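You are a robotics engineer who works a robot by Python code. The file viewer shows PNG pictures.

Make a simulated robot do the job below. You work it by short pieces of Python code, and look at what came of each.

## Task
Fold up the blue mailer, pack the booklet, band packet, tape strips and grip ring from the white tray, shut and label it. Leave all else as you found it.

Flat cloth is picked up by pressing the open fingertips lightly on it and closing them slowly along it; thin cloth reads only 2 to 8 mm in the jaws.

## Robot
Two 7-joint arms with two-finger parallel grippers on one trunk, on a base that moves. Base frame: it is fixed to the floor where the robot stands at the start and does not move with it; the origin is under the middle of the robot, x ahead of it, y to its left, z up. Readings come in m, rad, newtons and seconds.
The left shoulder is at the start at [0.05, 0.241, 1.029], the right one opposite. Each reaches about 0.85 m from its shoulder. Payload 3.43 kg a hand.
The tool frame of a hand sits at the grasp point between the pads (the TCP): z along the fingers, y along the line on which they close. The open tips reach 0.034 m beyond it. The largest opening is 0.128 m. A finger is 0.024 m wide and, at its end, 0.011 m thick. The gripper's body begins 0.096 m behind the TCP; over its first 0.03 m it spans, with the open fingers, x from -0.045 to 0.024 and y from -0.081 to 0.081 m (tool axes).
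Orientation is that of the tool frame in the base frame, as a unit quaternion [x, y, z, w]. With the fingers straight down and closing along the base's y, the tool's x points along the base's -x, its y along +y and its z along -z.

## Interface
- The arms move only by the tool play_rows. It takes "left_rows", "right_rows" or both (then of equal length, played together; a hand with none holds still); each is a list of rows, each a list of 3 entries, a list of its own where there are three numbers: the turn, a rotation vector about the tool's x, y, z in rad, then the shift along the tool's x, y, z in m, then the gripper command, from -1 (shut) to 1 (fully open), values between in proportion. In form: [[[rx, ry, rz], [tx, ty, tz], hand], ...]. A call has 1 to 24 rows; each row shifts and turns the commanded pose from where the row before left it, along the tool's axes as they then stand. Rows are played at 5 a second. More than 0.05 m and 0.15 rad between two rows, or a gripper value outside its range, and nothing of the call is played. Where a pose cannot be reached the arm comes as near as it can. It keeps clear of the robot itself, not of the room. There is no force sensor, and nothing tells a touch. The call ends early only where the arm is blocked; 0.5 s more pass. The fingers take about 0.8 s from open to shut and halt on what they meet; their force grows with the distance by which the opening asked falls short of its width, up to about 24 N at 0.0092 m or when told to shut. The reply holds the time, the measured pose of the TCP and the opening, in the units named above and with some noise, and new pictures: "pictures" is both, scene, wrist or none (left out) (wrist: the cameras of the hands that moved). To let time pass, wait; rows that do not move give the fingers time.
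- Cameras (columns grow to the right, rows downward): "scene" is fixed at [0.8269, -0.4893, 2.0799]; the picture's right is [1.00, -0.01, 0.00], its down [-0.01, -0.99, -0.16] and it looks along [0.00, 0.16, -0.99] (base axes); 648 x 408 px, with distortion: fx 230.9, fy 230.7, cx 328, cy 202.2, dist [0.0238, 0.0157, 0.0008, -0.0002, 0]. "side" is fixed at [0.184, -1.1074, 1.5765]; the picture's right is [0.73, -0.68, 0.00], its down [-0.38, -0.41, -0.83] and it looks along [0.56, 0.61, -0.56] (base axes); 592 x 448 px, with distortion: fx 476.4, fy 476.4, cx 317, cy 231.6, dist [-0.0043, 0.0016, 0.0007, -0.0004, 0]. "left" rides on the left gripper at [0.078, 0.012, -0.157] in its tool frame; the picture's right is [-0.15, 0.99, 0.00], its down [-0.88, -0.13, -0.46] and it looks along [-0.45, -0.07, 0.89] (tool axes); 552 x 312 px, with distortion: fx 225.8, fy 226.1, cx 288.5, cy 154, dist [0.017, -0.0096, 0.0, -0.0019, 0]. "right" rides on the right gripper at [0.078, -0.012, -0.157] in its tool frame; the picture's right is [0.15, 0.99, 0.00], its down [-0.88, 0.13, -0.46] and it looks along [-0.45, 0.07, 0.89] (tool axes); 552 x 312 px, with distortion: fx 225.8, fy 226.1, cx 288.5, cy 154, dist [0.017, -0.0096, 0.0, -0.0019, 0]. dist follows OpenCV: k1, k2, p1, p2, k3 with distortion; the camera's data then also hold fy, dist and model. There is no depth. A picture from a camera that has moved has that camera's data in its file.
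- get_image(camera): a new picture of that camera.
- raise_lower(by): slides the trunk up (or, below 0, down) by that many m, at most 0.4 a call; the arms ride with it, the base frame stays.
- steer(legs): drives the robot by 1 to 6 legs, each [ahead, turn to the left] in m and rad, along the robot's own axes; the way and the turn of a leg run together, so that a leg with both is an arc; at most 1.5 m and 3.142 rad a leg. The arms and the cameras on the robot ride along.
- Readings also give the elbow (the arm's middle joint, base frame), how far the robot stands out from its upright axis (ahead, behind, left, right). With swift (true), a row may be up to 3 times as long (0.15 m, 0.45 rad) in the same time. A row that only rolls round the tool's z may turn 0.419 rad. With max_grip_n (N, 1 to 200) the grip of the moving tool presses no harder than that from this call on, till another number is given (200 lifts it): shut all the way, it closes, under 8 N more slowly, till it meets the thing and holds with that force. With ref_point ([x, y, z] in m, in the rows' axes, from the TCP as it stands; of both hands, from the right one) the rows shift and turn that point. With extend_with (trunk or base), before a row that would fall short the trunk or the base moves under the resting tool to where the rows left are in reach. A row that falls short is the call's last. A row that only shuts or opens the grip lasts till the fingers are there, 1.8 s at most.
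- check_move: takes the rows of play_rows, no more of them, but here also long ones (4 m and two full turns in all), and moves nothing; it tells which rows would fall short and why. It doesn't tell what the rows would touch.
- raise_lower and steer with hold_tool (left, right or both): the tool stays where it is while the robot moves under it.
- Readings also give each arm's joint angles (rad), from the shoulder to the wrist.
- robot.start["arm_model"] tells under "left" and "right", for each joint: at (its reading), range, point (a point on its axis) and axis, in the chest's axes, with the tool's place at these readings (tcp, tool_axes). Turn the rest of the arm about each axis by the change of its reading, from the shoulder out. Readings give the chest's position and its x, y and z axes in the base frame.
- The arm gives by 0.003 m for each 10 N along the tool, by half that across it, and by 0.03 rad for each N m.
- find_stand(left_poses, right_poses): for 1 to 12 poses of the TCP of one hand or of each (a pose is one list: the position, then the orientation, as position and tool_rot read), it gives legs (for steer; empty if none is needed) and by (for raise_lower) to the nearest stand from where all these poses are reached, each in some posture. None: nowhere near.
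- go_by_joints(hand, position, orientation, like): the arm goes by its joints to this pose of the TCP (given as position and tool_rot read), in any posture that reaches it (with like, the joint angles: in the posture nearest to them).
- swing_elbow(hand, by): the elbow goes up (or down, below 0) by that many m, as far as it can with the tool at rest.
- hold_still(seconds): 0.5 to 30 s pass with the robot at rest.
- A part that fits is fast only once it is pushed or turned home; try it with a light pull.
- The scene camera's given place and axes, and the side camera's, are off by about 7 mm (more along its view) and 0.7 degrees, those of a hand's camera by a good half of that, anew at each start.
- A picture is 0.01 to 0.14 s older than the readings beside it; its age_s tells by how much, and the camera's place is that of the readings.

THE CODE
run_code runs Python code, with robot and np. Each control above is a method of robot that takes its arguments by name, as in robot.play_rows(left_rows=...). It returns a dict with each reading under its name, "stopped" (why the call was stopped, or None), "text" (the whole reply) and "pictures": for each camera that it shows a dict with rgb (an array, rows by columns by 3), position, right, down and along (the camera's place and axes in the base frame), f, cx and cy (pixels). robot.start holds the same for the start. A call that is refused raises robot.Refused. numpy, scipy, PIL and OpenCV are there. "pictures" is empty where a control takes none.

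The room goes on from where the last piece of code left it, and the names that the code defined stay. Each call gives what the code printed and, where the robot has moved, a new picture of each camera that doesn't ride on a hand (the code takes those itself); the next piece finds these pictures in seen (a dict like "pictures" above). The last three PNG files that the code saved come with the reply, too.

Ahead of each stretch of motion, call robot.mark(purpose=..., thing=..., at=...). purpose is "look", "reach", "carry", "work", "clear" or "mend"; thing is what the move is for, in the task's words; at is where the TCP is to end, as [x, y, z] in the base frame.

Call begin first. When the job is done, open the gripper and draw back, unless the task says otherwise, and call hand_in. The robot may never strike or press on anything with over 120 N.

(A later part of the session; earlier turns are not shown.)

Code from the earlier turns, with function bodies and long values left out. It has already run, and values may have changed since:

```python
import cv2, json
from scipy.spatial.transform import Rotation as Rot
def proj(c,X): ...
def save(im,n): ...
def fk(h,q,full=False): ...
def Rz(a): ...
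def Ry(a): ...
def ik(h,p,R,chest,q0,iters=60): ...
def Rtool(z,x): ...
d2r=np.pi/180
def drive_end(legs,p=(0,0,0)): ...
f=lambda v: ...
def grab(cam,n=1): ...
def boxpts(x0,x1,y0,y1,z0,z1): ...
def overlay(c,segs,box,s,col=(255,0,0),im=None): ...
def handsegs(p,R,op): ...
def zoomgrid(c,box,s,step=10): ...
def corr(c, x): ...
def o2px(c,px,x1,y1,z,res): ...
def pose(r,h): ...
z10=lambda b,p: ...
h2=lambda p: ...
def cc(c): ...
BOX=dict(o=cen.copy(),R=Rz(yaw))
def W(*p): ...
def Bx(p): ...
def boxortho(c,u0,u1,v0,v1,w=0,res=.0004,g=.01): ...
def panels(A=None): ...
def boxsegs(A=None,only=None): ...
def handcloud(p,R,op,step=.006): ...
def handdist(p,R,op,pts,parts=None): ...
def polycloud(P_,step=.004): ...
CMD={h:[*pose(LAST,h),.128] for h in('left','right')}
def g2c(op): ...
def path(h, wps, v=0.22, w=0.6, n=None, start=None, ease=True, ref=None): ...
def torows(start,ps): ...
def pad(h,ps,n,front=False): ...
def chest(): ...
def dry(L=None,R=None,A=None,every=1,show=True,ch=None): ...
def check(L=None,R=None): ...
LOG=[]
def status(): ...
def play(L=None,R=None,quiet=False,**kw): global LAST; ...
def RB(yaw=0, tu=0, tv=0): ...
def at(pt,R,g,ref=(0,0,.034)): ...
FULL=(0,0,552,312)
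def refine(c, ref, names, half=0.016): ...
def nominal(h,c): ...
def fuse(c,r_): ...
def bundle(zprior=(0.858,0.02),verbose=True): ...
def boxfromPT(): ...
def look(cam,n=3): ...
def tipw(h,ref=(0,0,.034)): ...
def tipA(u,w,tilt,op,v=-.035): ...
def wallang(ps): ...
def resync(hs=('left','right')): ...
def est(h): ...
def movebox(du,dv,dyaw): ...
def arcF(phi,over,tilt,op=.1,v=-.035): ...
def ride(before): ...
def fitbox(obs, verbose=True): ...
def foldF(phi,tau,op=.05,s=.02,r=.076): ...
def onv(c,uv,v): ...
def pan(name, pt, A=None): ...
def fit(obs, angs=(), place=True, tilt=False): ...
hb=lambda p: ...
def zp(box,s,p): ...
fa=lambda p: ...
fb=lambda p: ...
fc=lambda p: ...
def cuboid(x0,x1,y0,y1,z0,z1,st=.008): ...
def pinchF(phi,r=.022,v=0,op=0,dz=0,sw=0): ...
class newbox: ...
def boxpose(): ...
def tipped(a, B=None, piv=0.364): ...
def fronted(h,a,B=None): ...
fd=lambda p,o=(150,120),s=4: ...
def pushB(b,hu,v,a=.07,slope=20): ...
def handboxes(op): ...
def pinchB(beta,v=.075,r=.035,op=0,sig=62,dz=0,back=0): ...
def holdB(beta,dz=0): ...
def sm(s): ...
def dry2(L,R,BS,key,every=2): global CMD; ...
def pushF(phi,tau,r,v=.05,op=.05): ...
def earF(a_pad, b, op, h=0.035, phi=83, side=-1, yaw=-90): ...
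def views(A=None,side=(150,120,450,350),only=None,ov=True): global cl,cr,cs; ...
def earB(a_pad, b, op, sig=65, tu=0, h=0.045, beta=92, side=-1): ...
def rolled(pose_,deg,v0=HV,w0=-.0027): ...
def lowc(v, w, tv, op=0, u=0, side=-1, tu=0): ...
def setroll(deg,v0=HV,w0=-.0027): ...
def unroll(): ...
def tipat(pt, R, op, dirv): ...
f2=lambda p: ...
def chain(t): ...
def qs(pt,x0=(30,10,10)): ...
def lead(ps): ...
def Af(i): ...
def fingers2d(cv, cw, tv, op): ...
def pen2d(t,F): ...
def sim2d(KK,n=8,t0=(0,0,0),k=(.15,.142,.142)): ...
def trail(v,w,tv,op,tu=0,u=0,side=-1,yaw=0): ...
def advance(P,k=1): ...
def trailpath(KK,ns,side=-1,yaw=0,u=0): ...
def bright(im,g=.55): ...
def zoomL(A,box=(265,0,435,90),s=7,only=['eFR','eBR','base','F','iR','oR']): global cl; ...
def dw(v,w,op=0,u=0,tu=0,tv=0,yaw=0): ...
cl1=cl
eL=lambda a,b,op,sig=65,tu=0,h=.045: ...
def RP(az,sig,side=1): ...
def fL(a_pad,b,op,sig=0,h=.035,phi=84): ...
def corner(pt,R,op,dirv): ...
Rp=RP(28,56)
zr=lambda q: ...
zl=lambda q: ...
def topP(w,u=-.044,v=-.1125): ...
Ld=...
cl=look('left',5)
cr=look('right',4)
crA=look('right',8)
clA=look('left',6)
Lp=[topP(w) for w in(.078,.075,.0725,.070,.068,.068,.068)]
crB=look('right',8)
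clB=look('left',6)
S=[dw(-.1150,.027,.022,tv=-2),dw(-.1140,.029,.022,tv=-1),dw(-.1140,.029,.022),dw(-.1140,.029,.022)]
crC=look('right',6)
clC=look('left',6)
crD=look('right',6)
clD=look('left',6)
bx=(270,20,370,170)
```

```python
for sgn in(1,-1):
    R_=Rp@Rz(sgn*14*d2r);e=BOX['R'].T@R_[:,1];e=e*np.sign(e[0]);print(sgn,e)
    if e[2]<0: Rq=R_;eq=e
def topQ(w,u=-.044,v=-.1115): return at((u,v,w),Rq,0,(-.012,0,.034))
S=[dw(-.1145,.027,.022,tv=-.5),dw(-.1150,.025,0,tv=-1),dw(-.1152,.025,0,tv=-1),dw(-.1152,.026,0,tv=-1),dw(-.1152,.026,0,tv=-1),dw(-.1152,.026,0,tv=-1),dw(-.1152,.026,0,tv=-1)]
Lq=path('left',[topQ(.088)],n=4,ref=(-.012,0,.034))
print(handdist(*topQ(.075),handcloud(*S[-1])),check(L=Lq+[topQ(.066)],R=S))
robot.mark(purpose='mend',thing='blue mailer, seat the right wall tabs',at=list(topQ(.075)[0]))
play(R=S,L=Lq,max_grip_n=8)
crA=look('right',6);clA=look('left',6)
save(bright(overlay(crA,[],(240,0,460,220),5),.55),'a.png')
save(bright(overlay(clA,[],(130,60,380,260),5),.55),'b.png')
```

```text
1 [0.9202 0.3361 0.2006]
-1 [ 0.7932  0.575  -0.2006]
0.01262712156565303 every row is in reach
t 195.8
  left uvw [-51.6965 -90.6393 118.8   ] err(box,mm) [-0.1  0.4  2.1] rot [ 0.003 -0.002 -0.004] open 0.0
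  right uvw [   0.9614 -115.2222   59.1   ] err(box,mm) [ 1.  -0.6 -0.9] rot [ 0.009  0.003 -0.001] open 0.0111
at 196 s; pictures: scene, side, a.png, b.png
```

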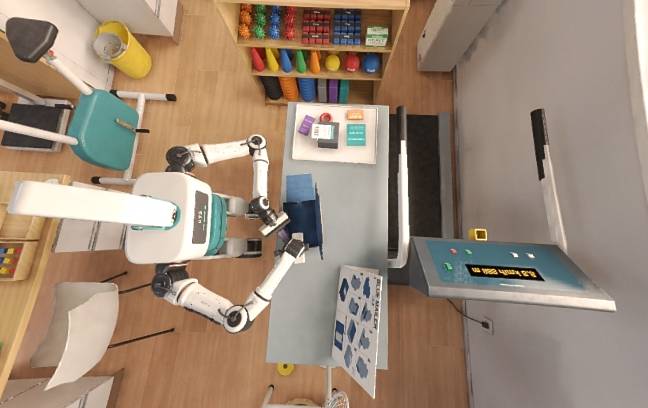

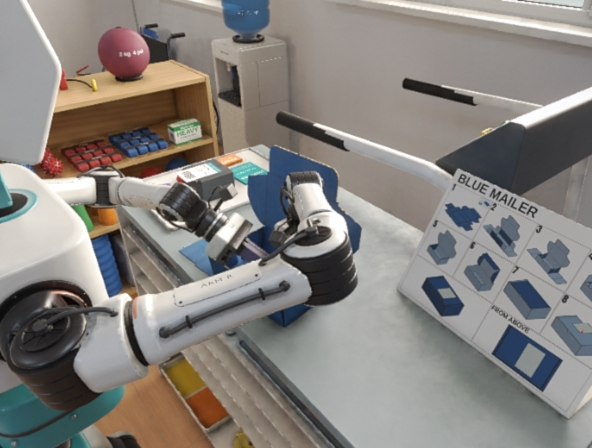

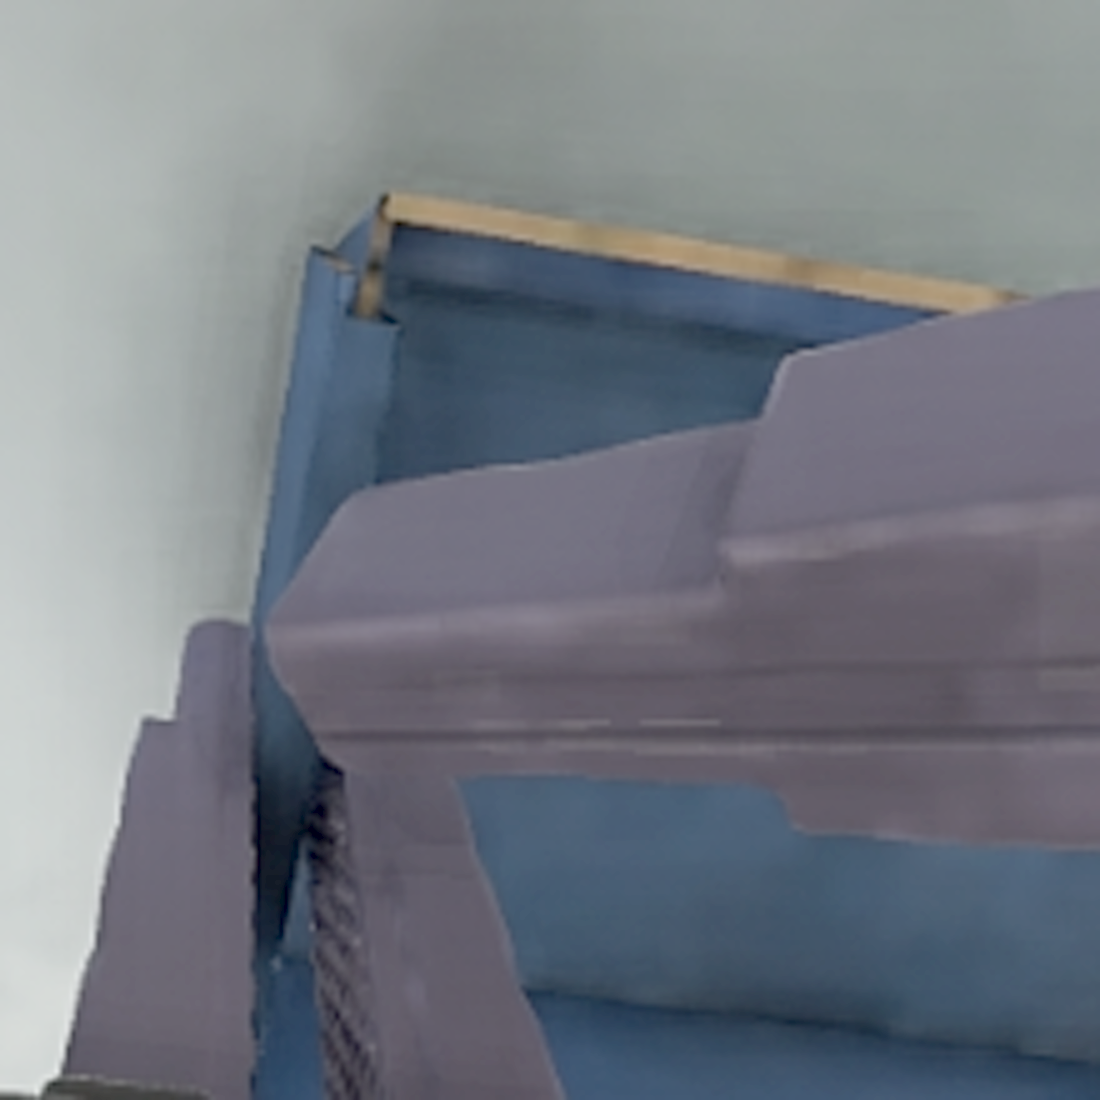

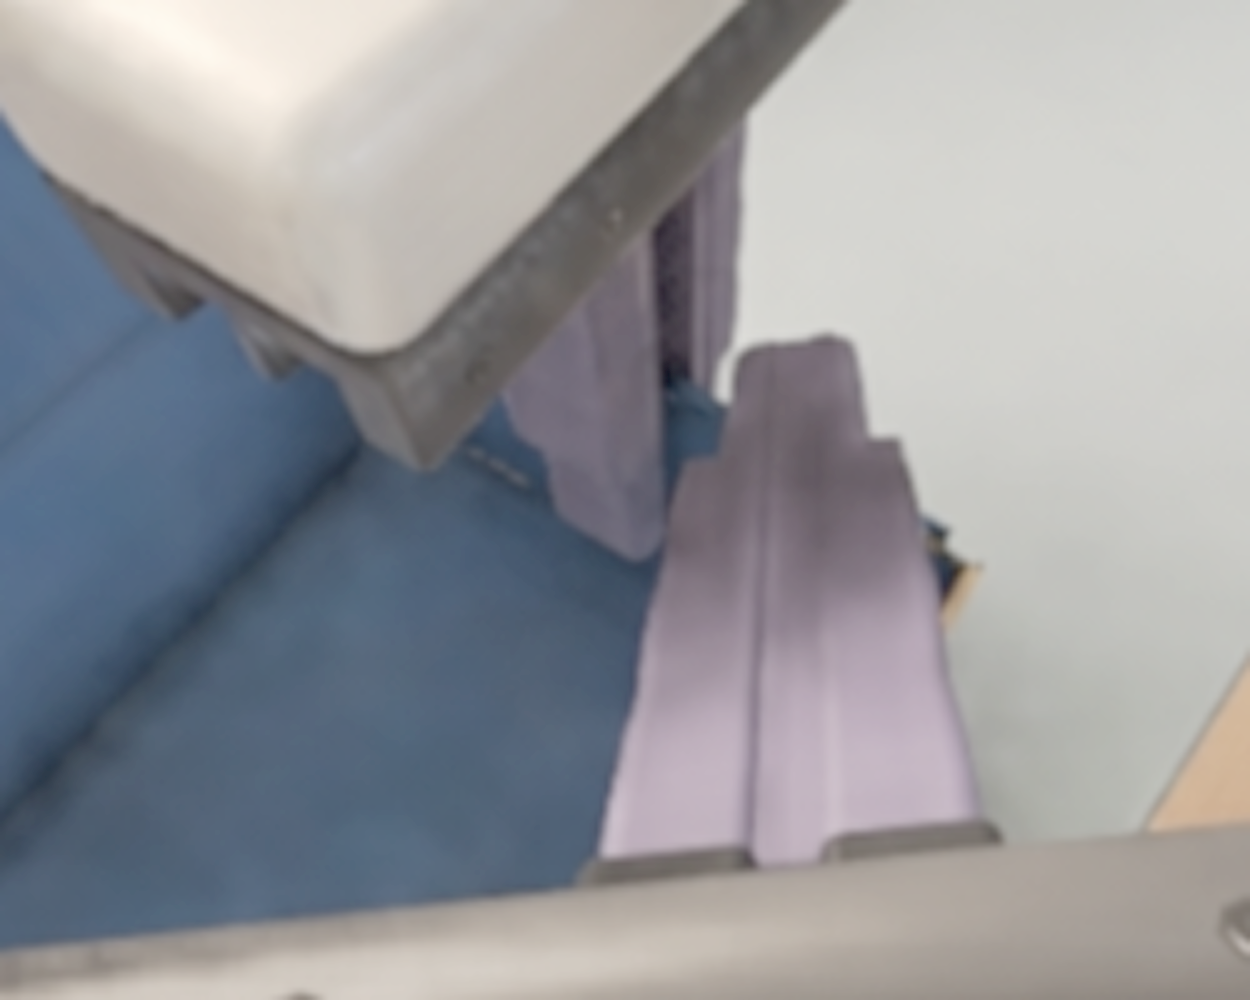

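```python
def topQ(w,u=-.044,v=-.1132): return at((u,v,w),Rq,0,(-.012,0,.034))
play(R=[CMD['right']]*4,L=[topQ(.087),topQ(.085),topQ(.083),topQ(.082)],max_grip_n=13)
crA=look('right',6);clA=look('left',6)
print(tipw('left',(-.012,0,.034)))
save(bright(overlay(crA,[],(240,0,460,220),5),.55),'a.png')
save(bright(overlay(clA,[],(130,60,380,260),5),.55),'b.png')
```

```text
t 196.9
  left uvw [-51.1647 -92.593  111.7   ] err(box,mm) [0.4 0.1 1. ] rot [ 0.003 -0.002 -0.004] open 0.0
  right uvw [   0.8792 -115.0143   59.5   ] err(box,mm) [ 0.9 -0.4 -0.5] rot [0.005 0.003 0.001] open 0.0085
[ -43.5743 -113.0516   82.9975]
at 197 s; pictures: scene, side, a.png, b.png
```

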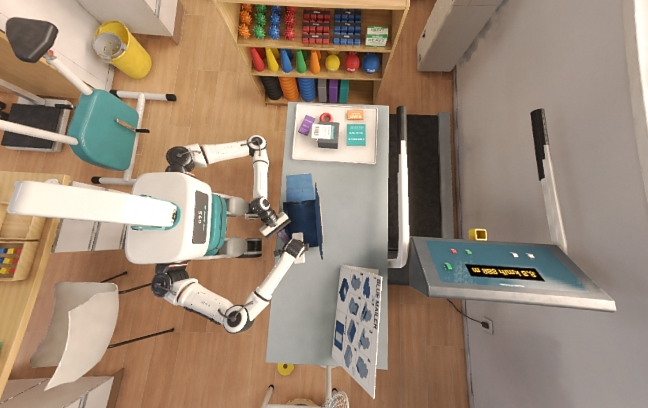

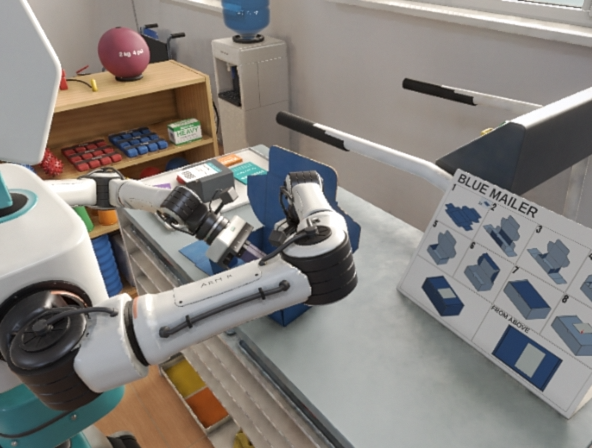

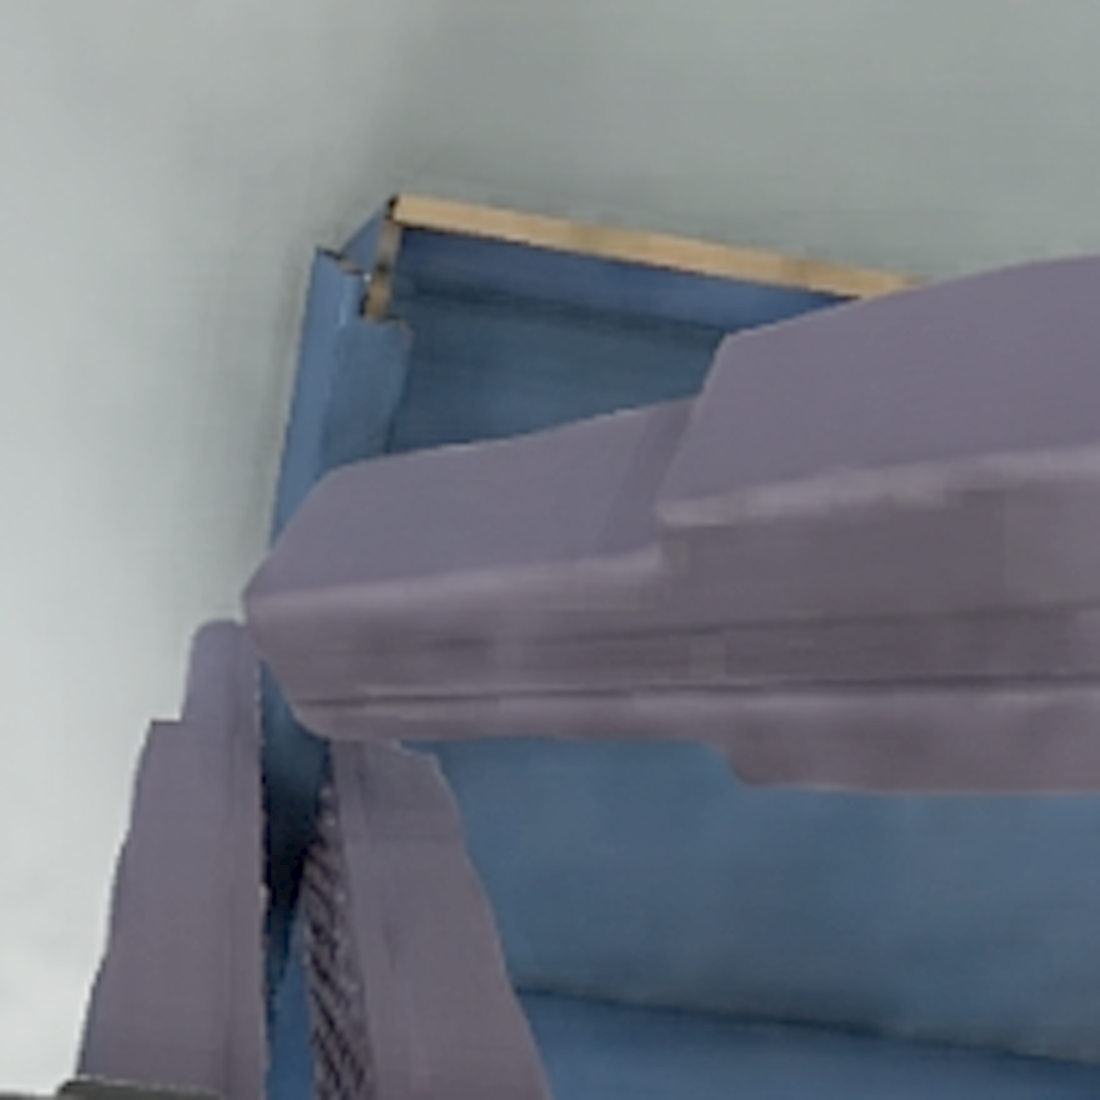

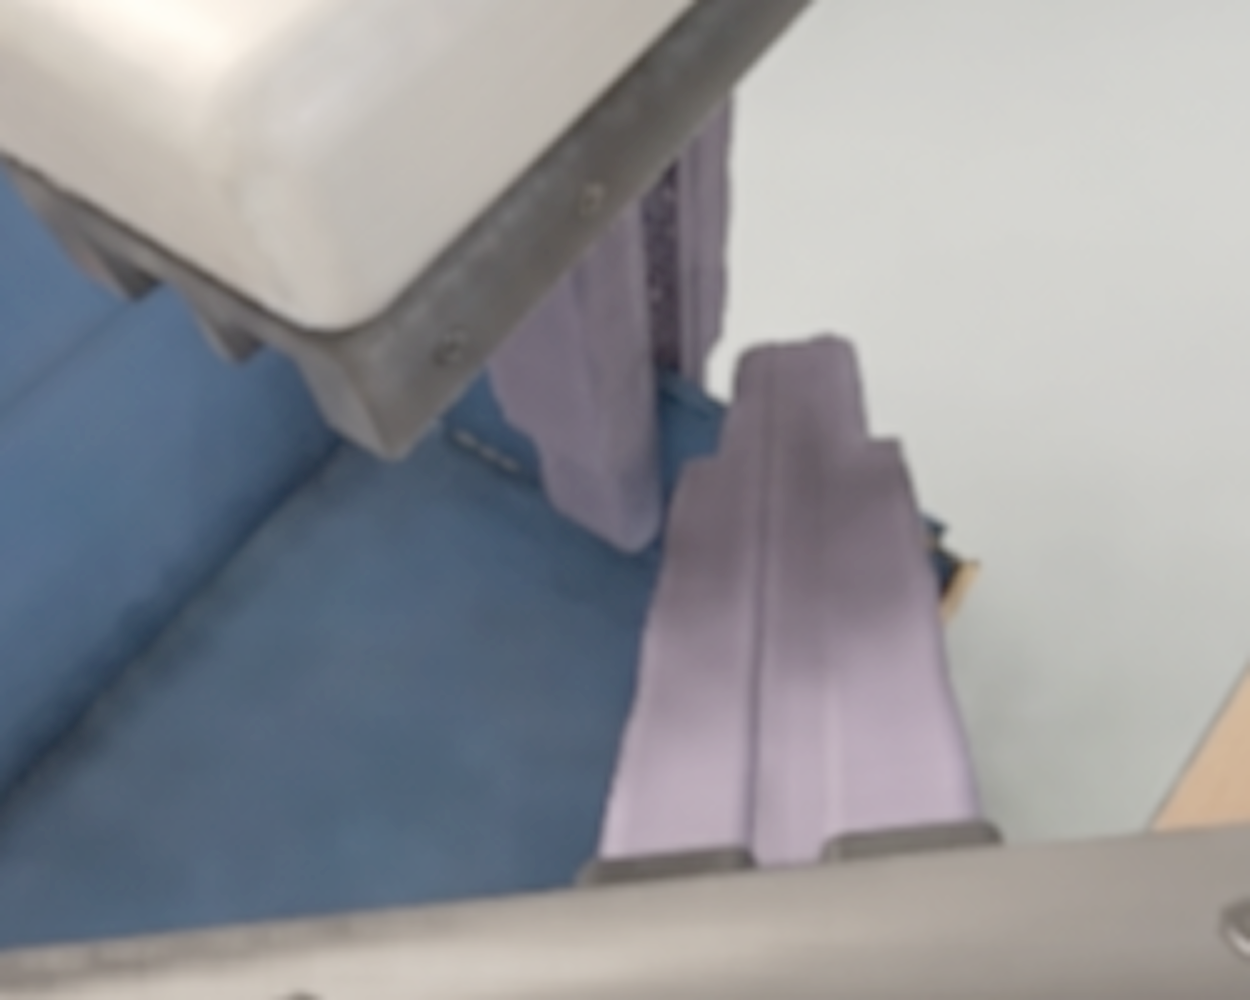

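```python
play(L=[topQ(w) for w in(.079,.076,.073,.070,.068,.066,.066,.066)])
crB=look('right',6);clB=look('left',6)
print(tipw('left',(-.012,0,.034)))
save(np.hstack([bright(overlay(c,[],(280,25,345,105),9),.55) for c in(crA,crB)]),'a.png')
save(np.vstack([bright(overlay(c,[],(195,120,345,195),8),.55) for c in(clA,clB)]),'b.png')
```

```text
t 198.6
  left uvw [-52.3215 -93.1945 107.9   ] err(box,mm) [-0.7 -0.5 13.2] rot [-0.021 -0.018  0.   ] open 0.0
  right uvw [   0.4458 -115.3779   59.1   ] err(box,mm) [ 0.4 -0.8 -0.9] rot [ 0.009  0.003 -0.001] open 0.0086
[ -44.2362 -114.3225   79.8245]
at 199 s; pictures: scene, side, a.png, b.png
```

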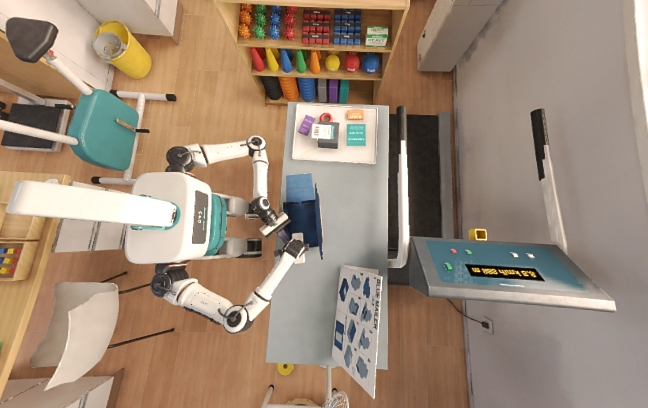

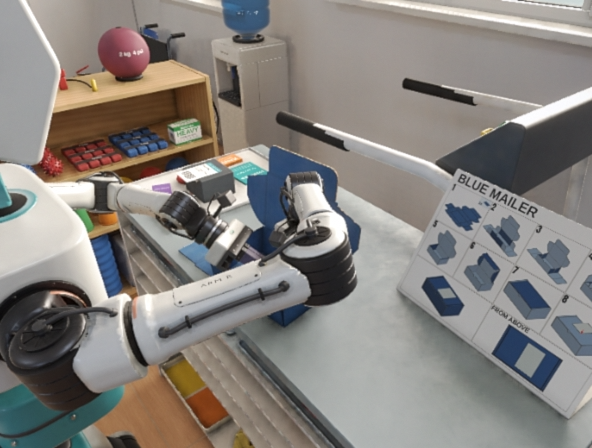

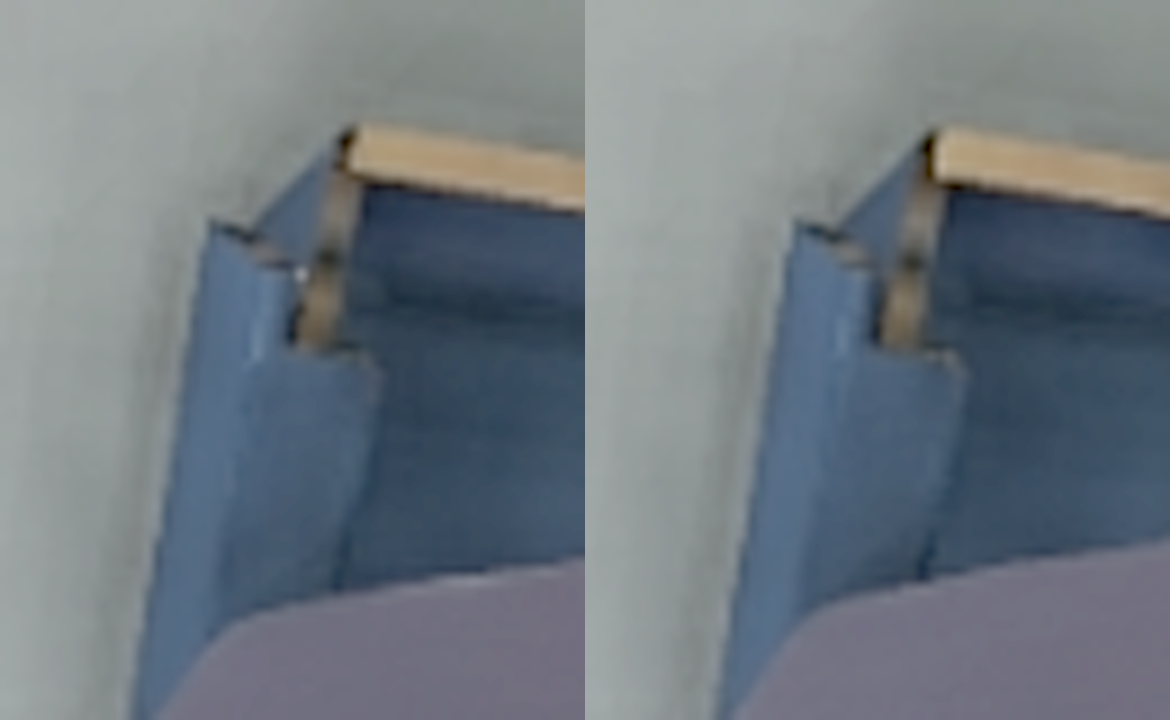

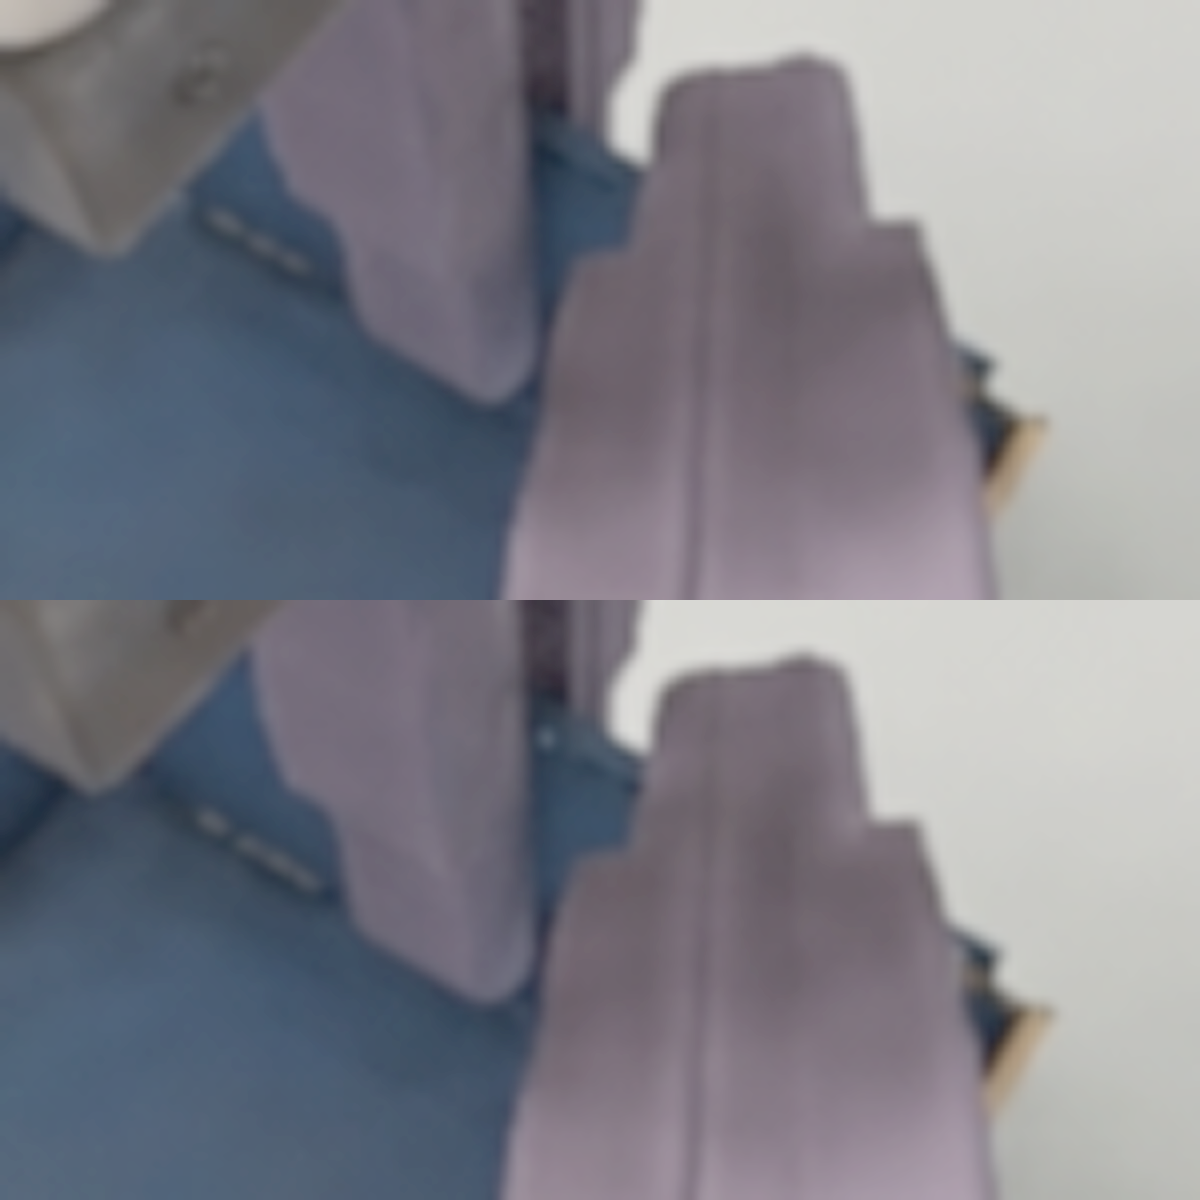

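```python
play(R=[CMD['right']]*6,max_grip_n=3)
crC=look('right',6);clC=look('left',6)
print(tipw('left',(-.012,0,.034)))
save(np.hstack([bright(overlay(c,[],(280,25,345,105),9),.55) for c in(crB,crC)]),'a.png')
save(np.vstack([bright(overlay(c,[],(195,120,345,195),8),.55) for c in(clB,clC)]),'b.png')
```

```text
t 199.9
  left uvw [-52.3215 -93.1945 107.9   ] err(box,mm) [-0.7 -0.5 13.2] rot [-0.021 -0.018  0.   ] open 0.0
  right uvw [   0.4458 -115.3779   59.1   ] err(box,mm) [ 0.4 -0.8 -0.9] rot [ 0.009  0.003 -0.001] open 0.0086
[ -44.2362 -114.3225   79.8245]
at 200 s; pictures: scene, side, a.png, b.png
```

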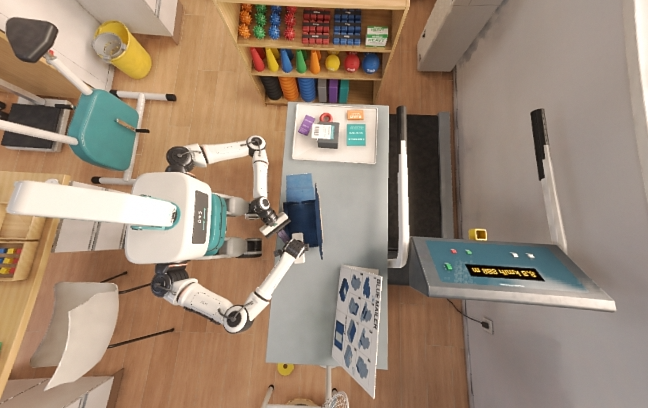

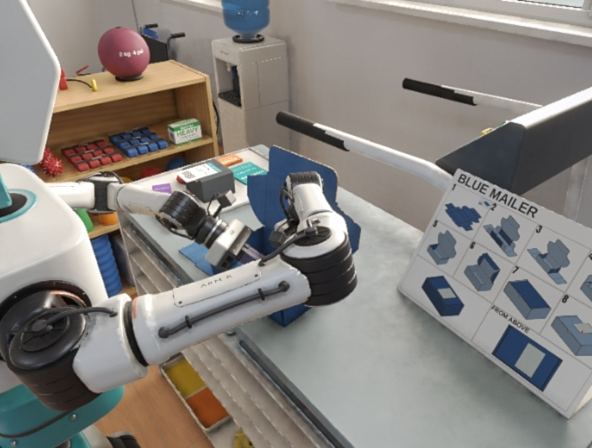

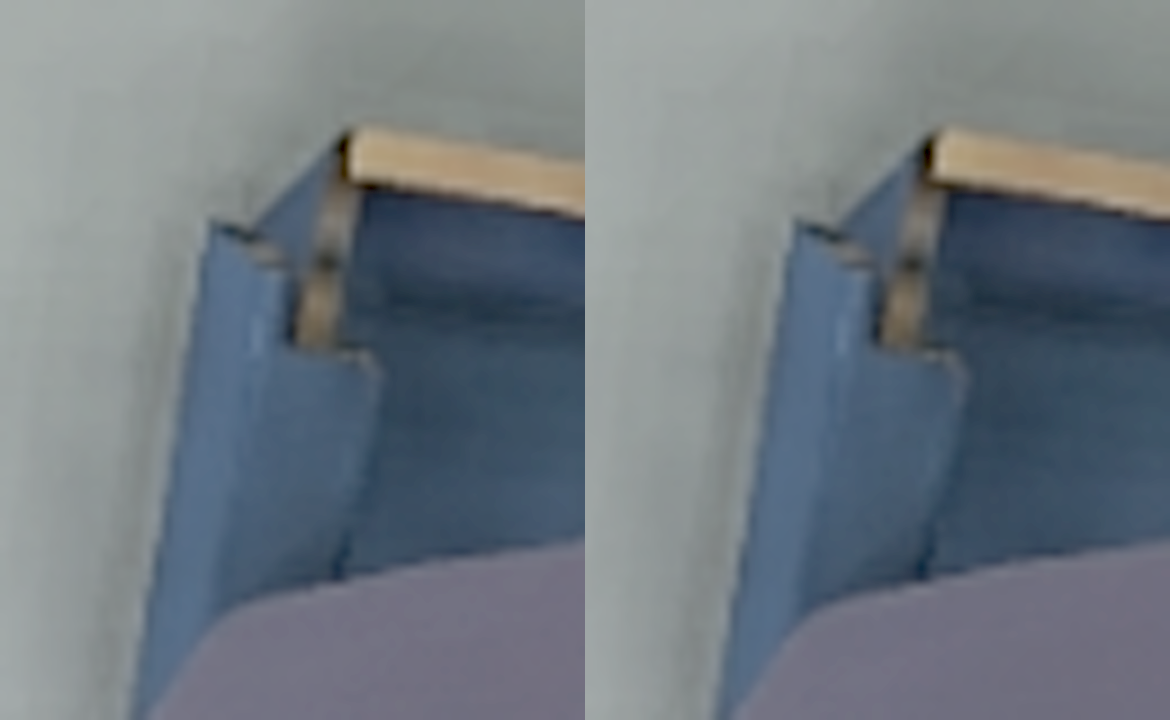

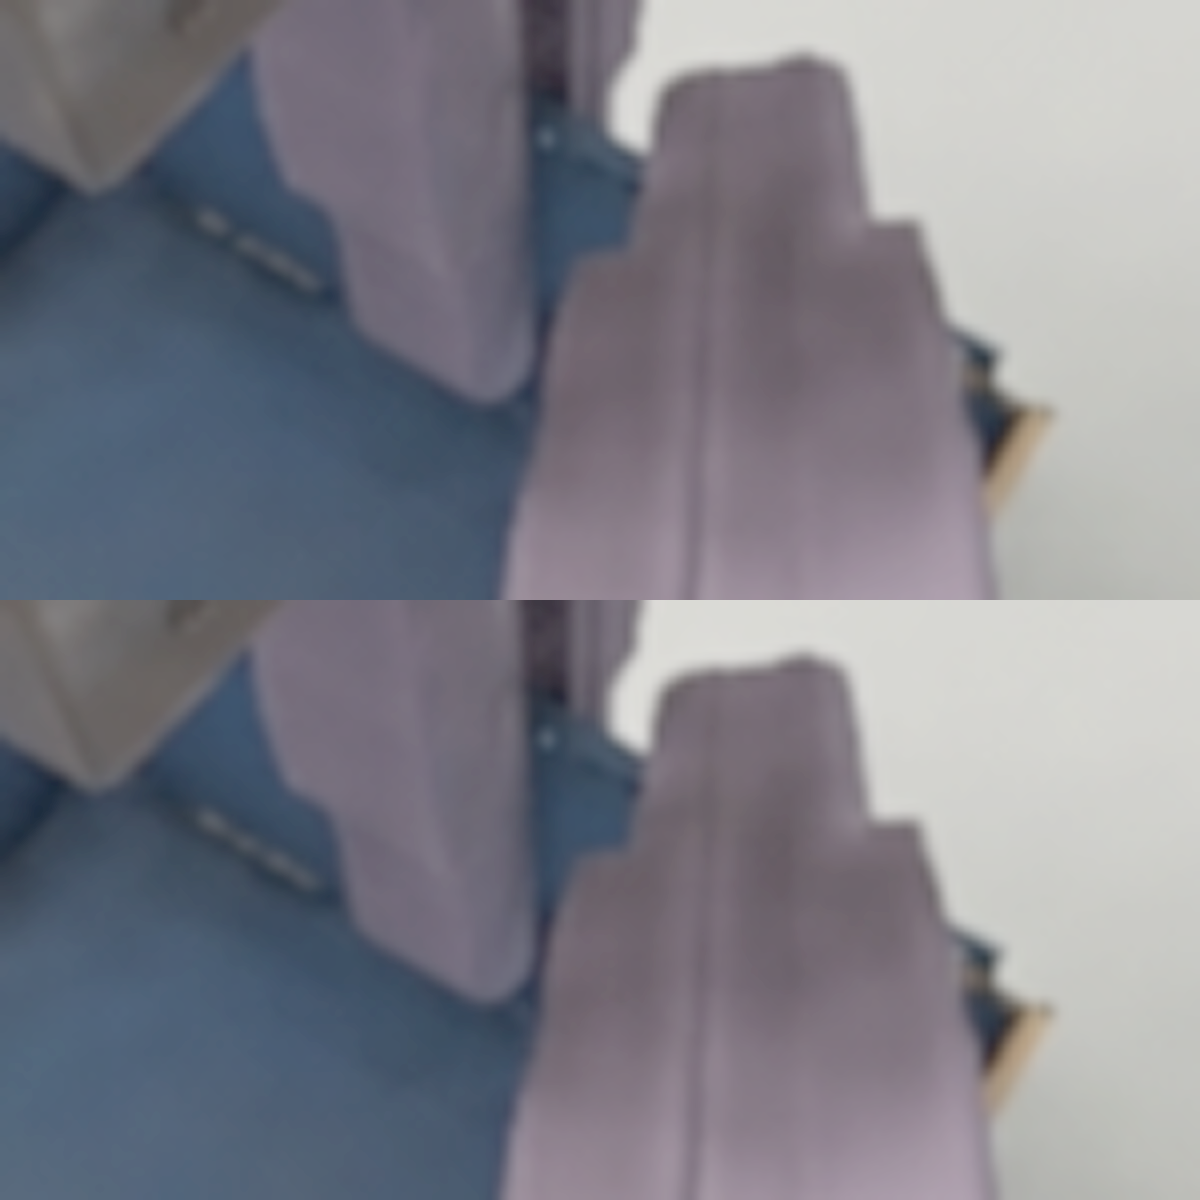

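```python
cs=look('side',6);cl=look('left',10);cr=look('right',10)
A={'B':84,'F':83}
save(bright(overlay(cl,[],FULL,2),.55),'a.png')
save(np.vstack([overlay(cl,boxsegs(A),FULL,2,im=bright(overlay(cl,[],FULL,2),.55)),overlay(cr,boxsegs(A),FULL,2,im=bright(overlay(cr,[],FULL,2),.55))]),'b.png')
save(overlay(cs,boxsegs(A),(150,120,450,350),4),'c.png')
```

```text
at 200 s; pictures: a.png, b.png, c.png
```

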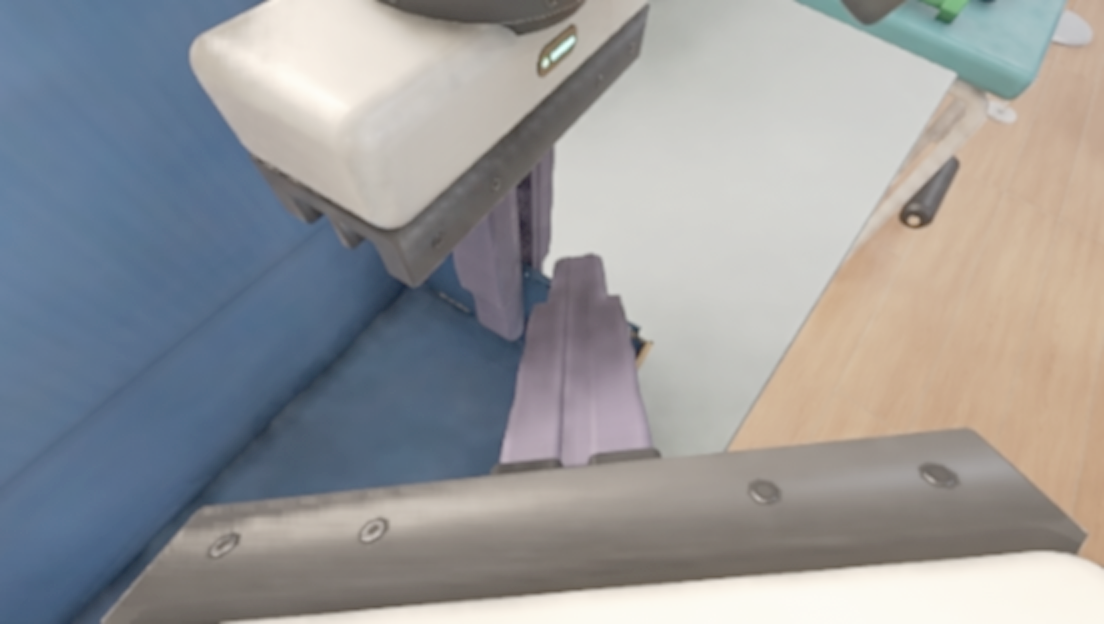

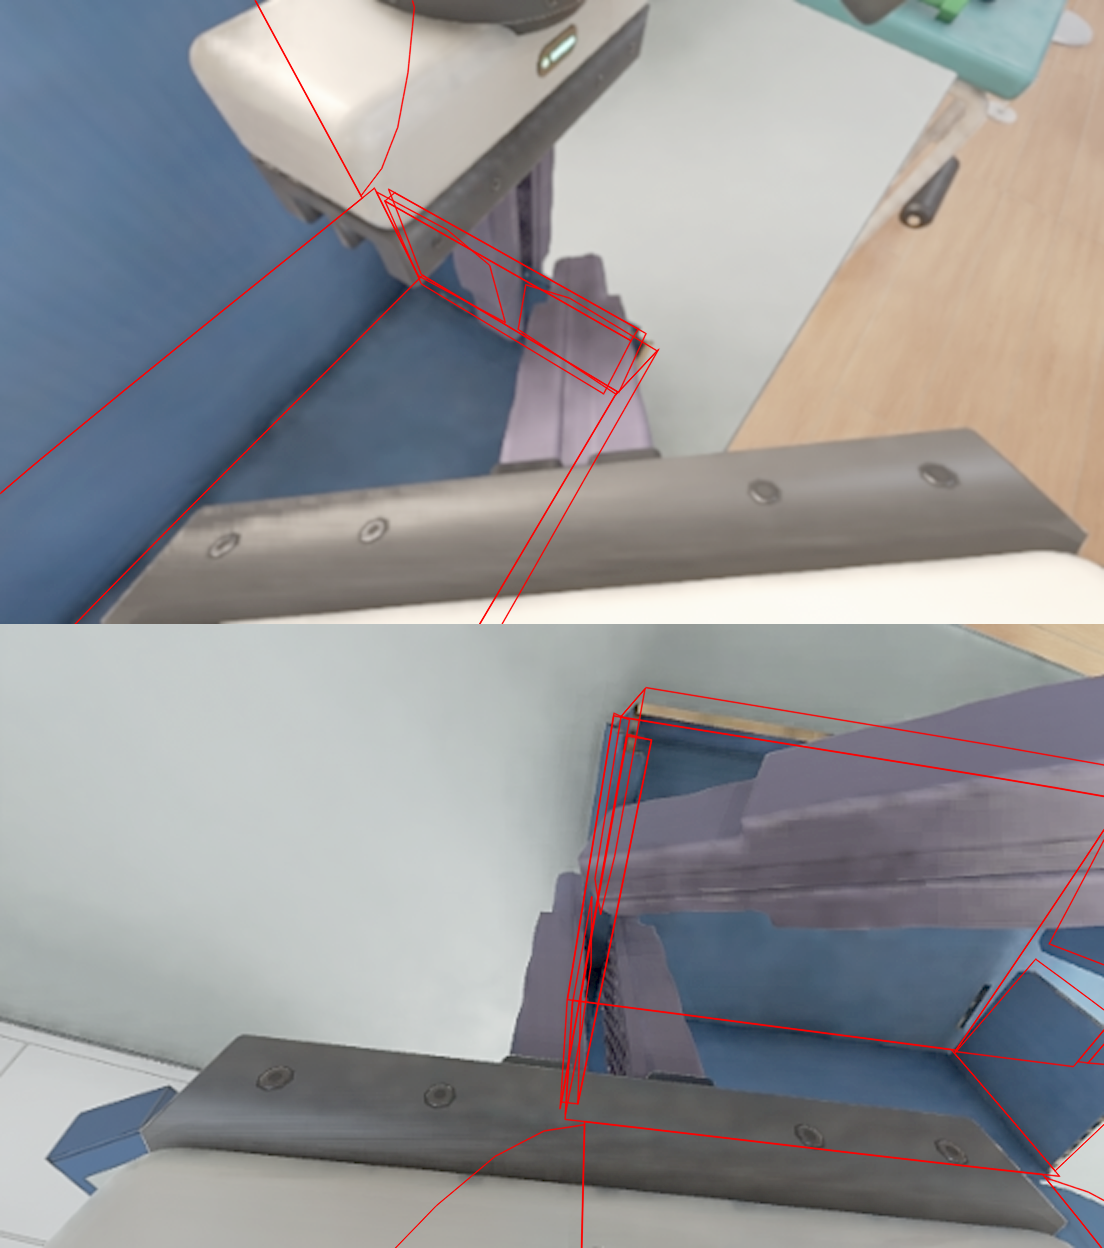

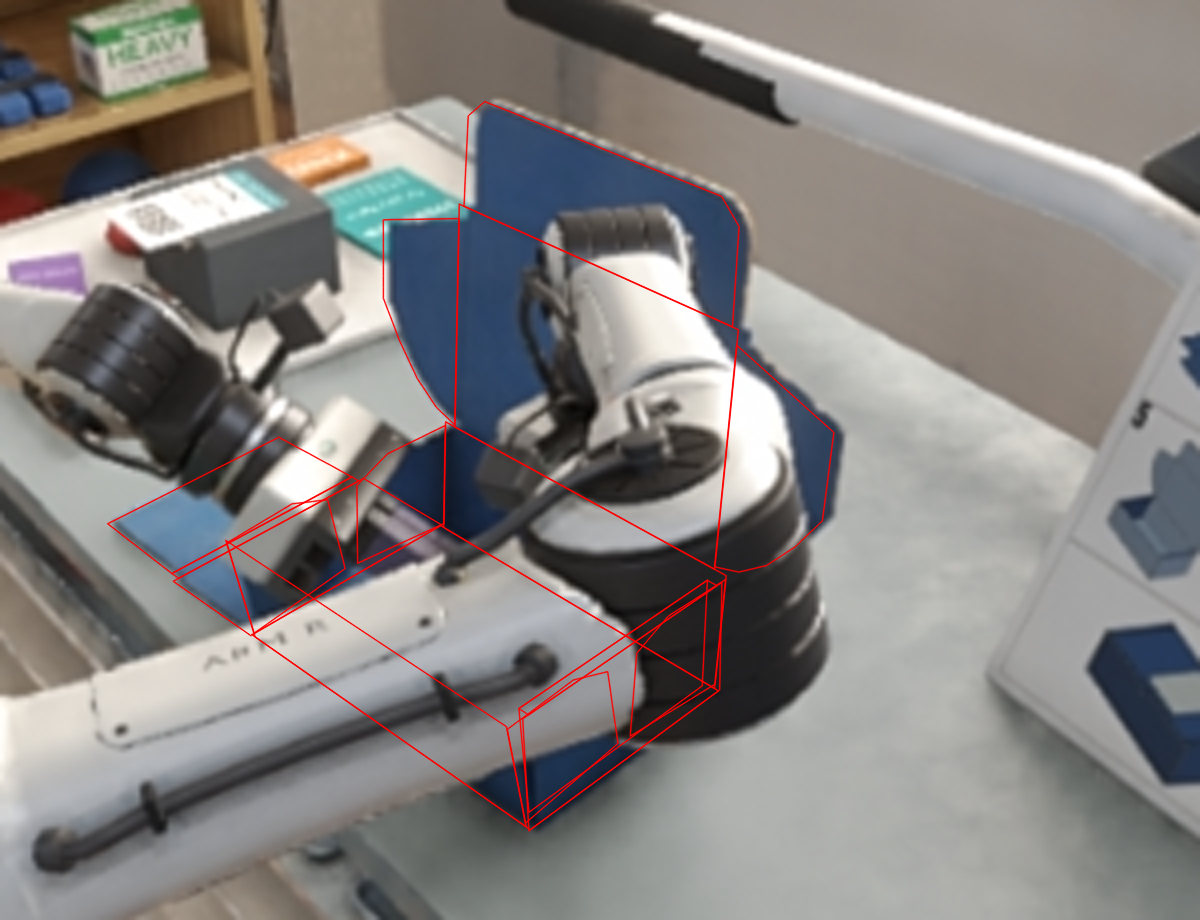

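```python
def jac(h,q,ref=(0,0,.034)):
    p,R,pts,axs=fk(h,q,True);c=p+R@np.array(ref);return np.vstack([np.cross(axs,c-pts).T,axs.T])
def defl(h,t0,t1,Fdir):
    a=[x for x in LOG if abs(x[0]-t0)<.06][-1];b=[x for x in LOG if abs(x[0]-t1)<.06][-1]
    q0=np.array(a[2][h+'_joint angles']);q1=np.array(b[2][h+'_joint angles'])
    dp=b[1][h][0]-a[1][h][0];dr=Rot.from_matrix(b[1][h][1]@a[1][h][1].T).as_rotvec()
    cR=chest()[1];J=jac(h,q0,(0,0,0));dz=np.array(b[2]['chest position'])-np.array(a[2]['chest position'])
    dq=q1-q0-np.linalg.pinv(J)@np.r_[cR.T@dp,cR.T@dr]
    tau=jac(h,q1)[:3].T@(cR.T@Fdir)
    print(h,t1,'dq',np.round(dq,3),'tau/N',np.round(tau,3),'dq/tau',np.round(dq/tau,3),'chest',dz*1e3,'null',np.round(np.linalg.svd(J)[2][-1],2))
defl('left',196.9,198.6,np.array([0,0,1.]));defl('left',189.8,191.3,np.array([0,0,1.]));defl('left',184.1,187.1,-BOX['R'][:,0])
defl('right',154.9,155.8,np.array([0,0,1.]));defl('right',158.1,159.2,np.array([0,0,1.]));defl('right',149.2,145.1,np.array([0,0,1.]))
for h in('left','right'):
    J=jac(h,robot.start[h+'_joint angles'],(0,0,0));print(np.round(J,2))
```

```text
left 198.6 dq [-0.003  0.005  0.017  0.016 -0.013 -0.002  0.012] tau/N [ 0.428 -0.169  0.481  0.201 -0.1   -0.19  -0.   ] dq/tau [  -0.008   -0.03     0.035    0.08     0.128    0.008 -242.519] chest [-0.1  0.2  1.4] null [ 0.54  0.14 -0.57 -0.    0.05 -0.37  0.48]
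left 191.3 dq [-0.002  0.001  0.011  0.007 -0.011 -0.007  0.001] tau/N [ 0.426 -0.148  0.492  0.178 -0.106 -0.181 -0.   ] dq/tau [ -0.004  -0.005   0.023   0.038   0.105   0.04  -11.561] chest [-0.2 -0.4 -0.6] null [ 0.55  0.1  -0.57 -0.    0.03 -0.36  0.49]
left 187.1 dq [-0.004 -0.003  0.     0.007  0.013 -0.001 -0.013] tau/N [-0.244 -0.339 -0.264  0.439  0.179 -0.101  0.   ] dq/tau [   0.015    0.009   -0.001    0.017    0.072    0.012 -401.43 ] chest [0. 0. 0.] null [ 0.57  0.07 -0.55 -0.   -0.08 -0.26  0.54]
right 155.8 dq [ 0.004  0.004  0.006  0.001  0.004  0.003 -0.004] tau/N [ 0.466  0.02   0.306 -0.058 -0.001  0.    -0.   ] dq/tau [     0.009      0.219      0.019     -0.009     -2.826      6.577 115482.352] chest [-0.5 -0.2  0.2] null [-0.43  0.11  0.65  0.   -0.45  0.41  0.08]
right 159.2 dq [ 0.002  0.001  0.006 -0.003  0.004  0.007 -0.005] tau/N [ 0.466  0.02   0.296 -0.059 -0.005  0.009 -0.   ] dq/tau [    0.005     0.046     0.02      0.055    -0.848     0.799 14766.911] chest [-0.6 -0.1  0.1] null [-0.43  0.11  0.65  0.   -0.46  0.41  0.07]
right 145.1 dq [ 0.002  0.003  0.017 -0.002 -0.002  0.012 -0.01 ] tau/N [ 0.466  0.031  0.308 -0.072  0.001 -0.002  0.   ] dq/tau [      0.005       0.108       0.055       0.034      -2.242      -5.247 -129207.375] chest [-0.3  0.4 -1. ] null [-0.43  0.1   0.65  0.   -0.46  0.4   0.1 ]
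[[ 0.05  0.1   0.01 -0.17 -0.19 -0.11  0.  ]
 [ 0.    0.4  -0.11 -0.09 -0.1   0.21  0.  ]
 [ 0.42  0.02  0.28 -0.04  0.    0.   -0.  ]
 [ 0.   -0.18 -0.86  0.34 -0.41  0.89  0.  ]
 [-1.    0.   -0.48 -0.3   0.81  0.46 -0.  ]
 [ 0.    0.98 -0.16 -0.89 -0.43 -0.    1.  ]]
[[-0.01  0.05 -0.02 -0.17 -0.21 -0.04 -0.  ]
 [ 0.   -0.25  0.08 -0.01  0.04 -0.23  0.  ]
 [ 0.27  0.02  0.23 -0.14 -0.    0.   -0.  ]
 [ 0.    0.43  0.65 -0.62  0.16 -0.98  0.  ]
 [-1.    0.   -0.7  -0.24  0.89  0.18 -0.  ]
 [ 0.   -0.9   0.31  0.75  0.43 -0.   -1.  ]]
at 200 s; pictures: none, as the robot has not moved
```

```python
cl=look('left',24)
def rect(c,P0,e1,e2,n1,n2,step):
    a,b=np.meshgrid(np.arange(n1)*step,np.arange(n2)*step);X=P0+a[...,None]*e1+b[...,None]*e2
    uv=proj(c,X.reshape(-1,3)).reshape(n2,n1,2).astype(np.float32)
    return cv2.remap(np.ascontiguousarray(c['rgb']),uv[...,0],uv[...,1],cv2.INTER_CUBIC)
U,V,Wv=BOX['R'].T
def stretch(im,lo=None,hi=None):
    f=im.astype(float);lo=np.percentile(f,.5) if lo is None else lo;hi=np.percentile(f,99.9) if hi is None else hi
    return (np.clip((f-lo)/(hi-lo),0,1)**.7*255).astype(np.uint8)
im=rect(cl,W(.08,-.135,0),-U,V,900,450,.0001)
im0=rect(cl1,W(.08,-.135,0),-U,V,1500,450,.0001)
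save(stretch(im),'a.png');save(stretch(im0),'b.png')
cr=look('right',16)
save(stretch(rect(cr,W(.07,.095,0),-U,V,1400,350,.0001)),'c.png')
print(Bx(cl['position']),Bx(cl1['position']),Bx(cr['position']))
```

```text
[-0.0846 -0.0145  0.2548] [0.0651 0.2102 0.1893] [-0.0778 -0.1298  0.2134]
at 200 s; pictures: a.png, b.png, c.png
```

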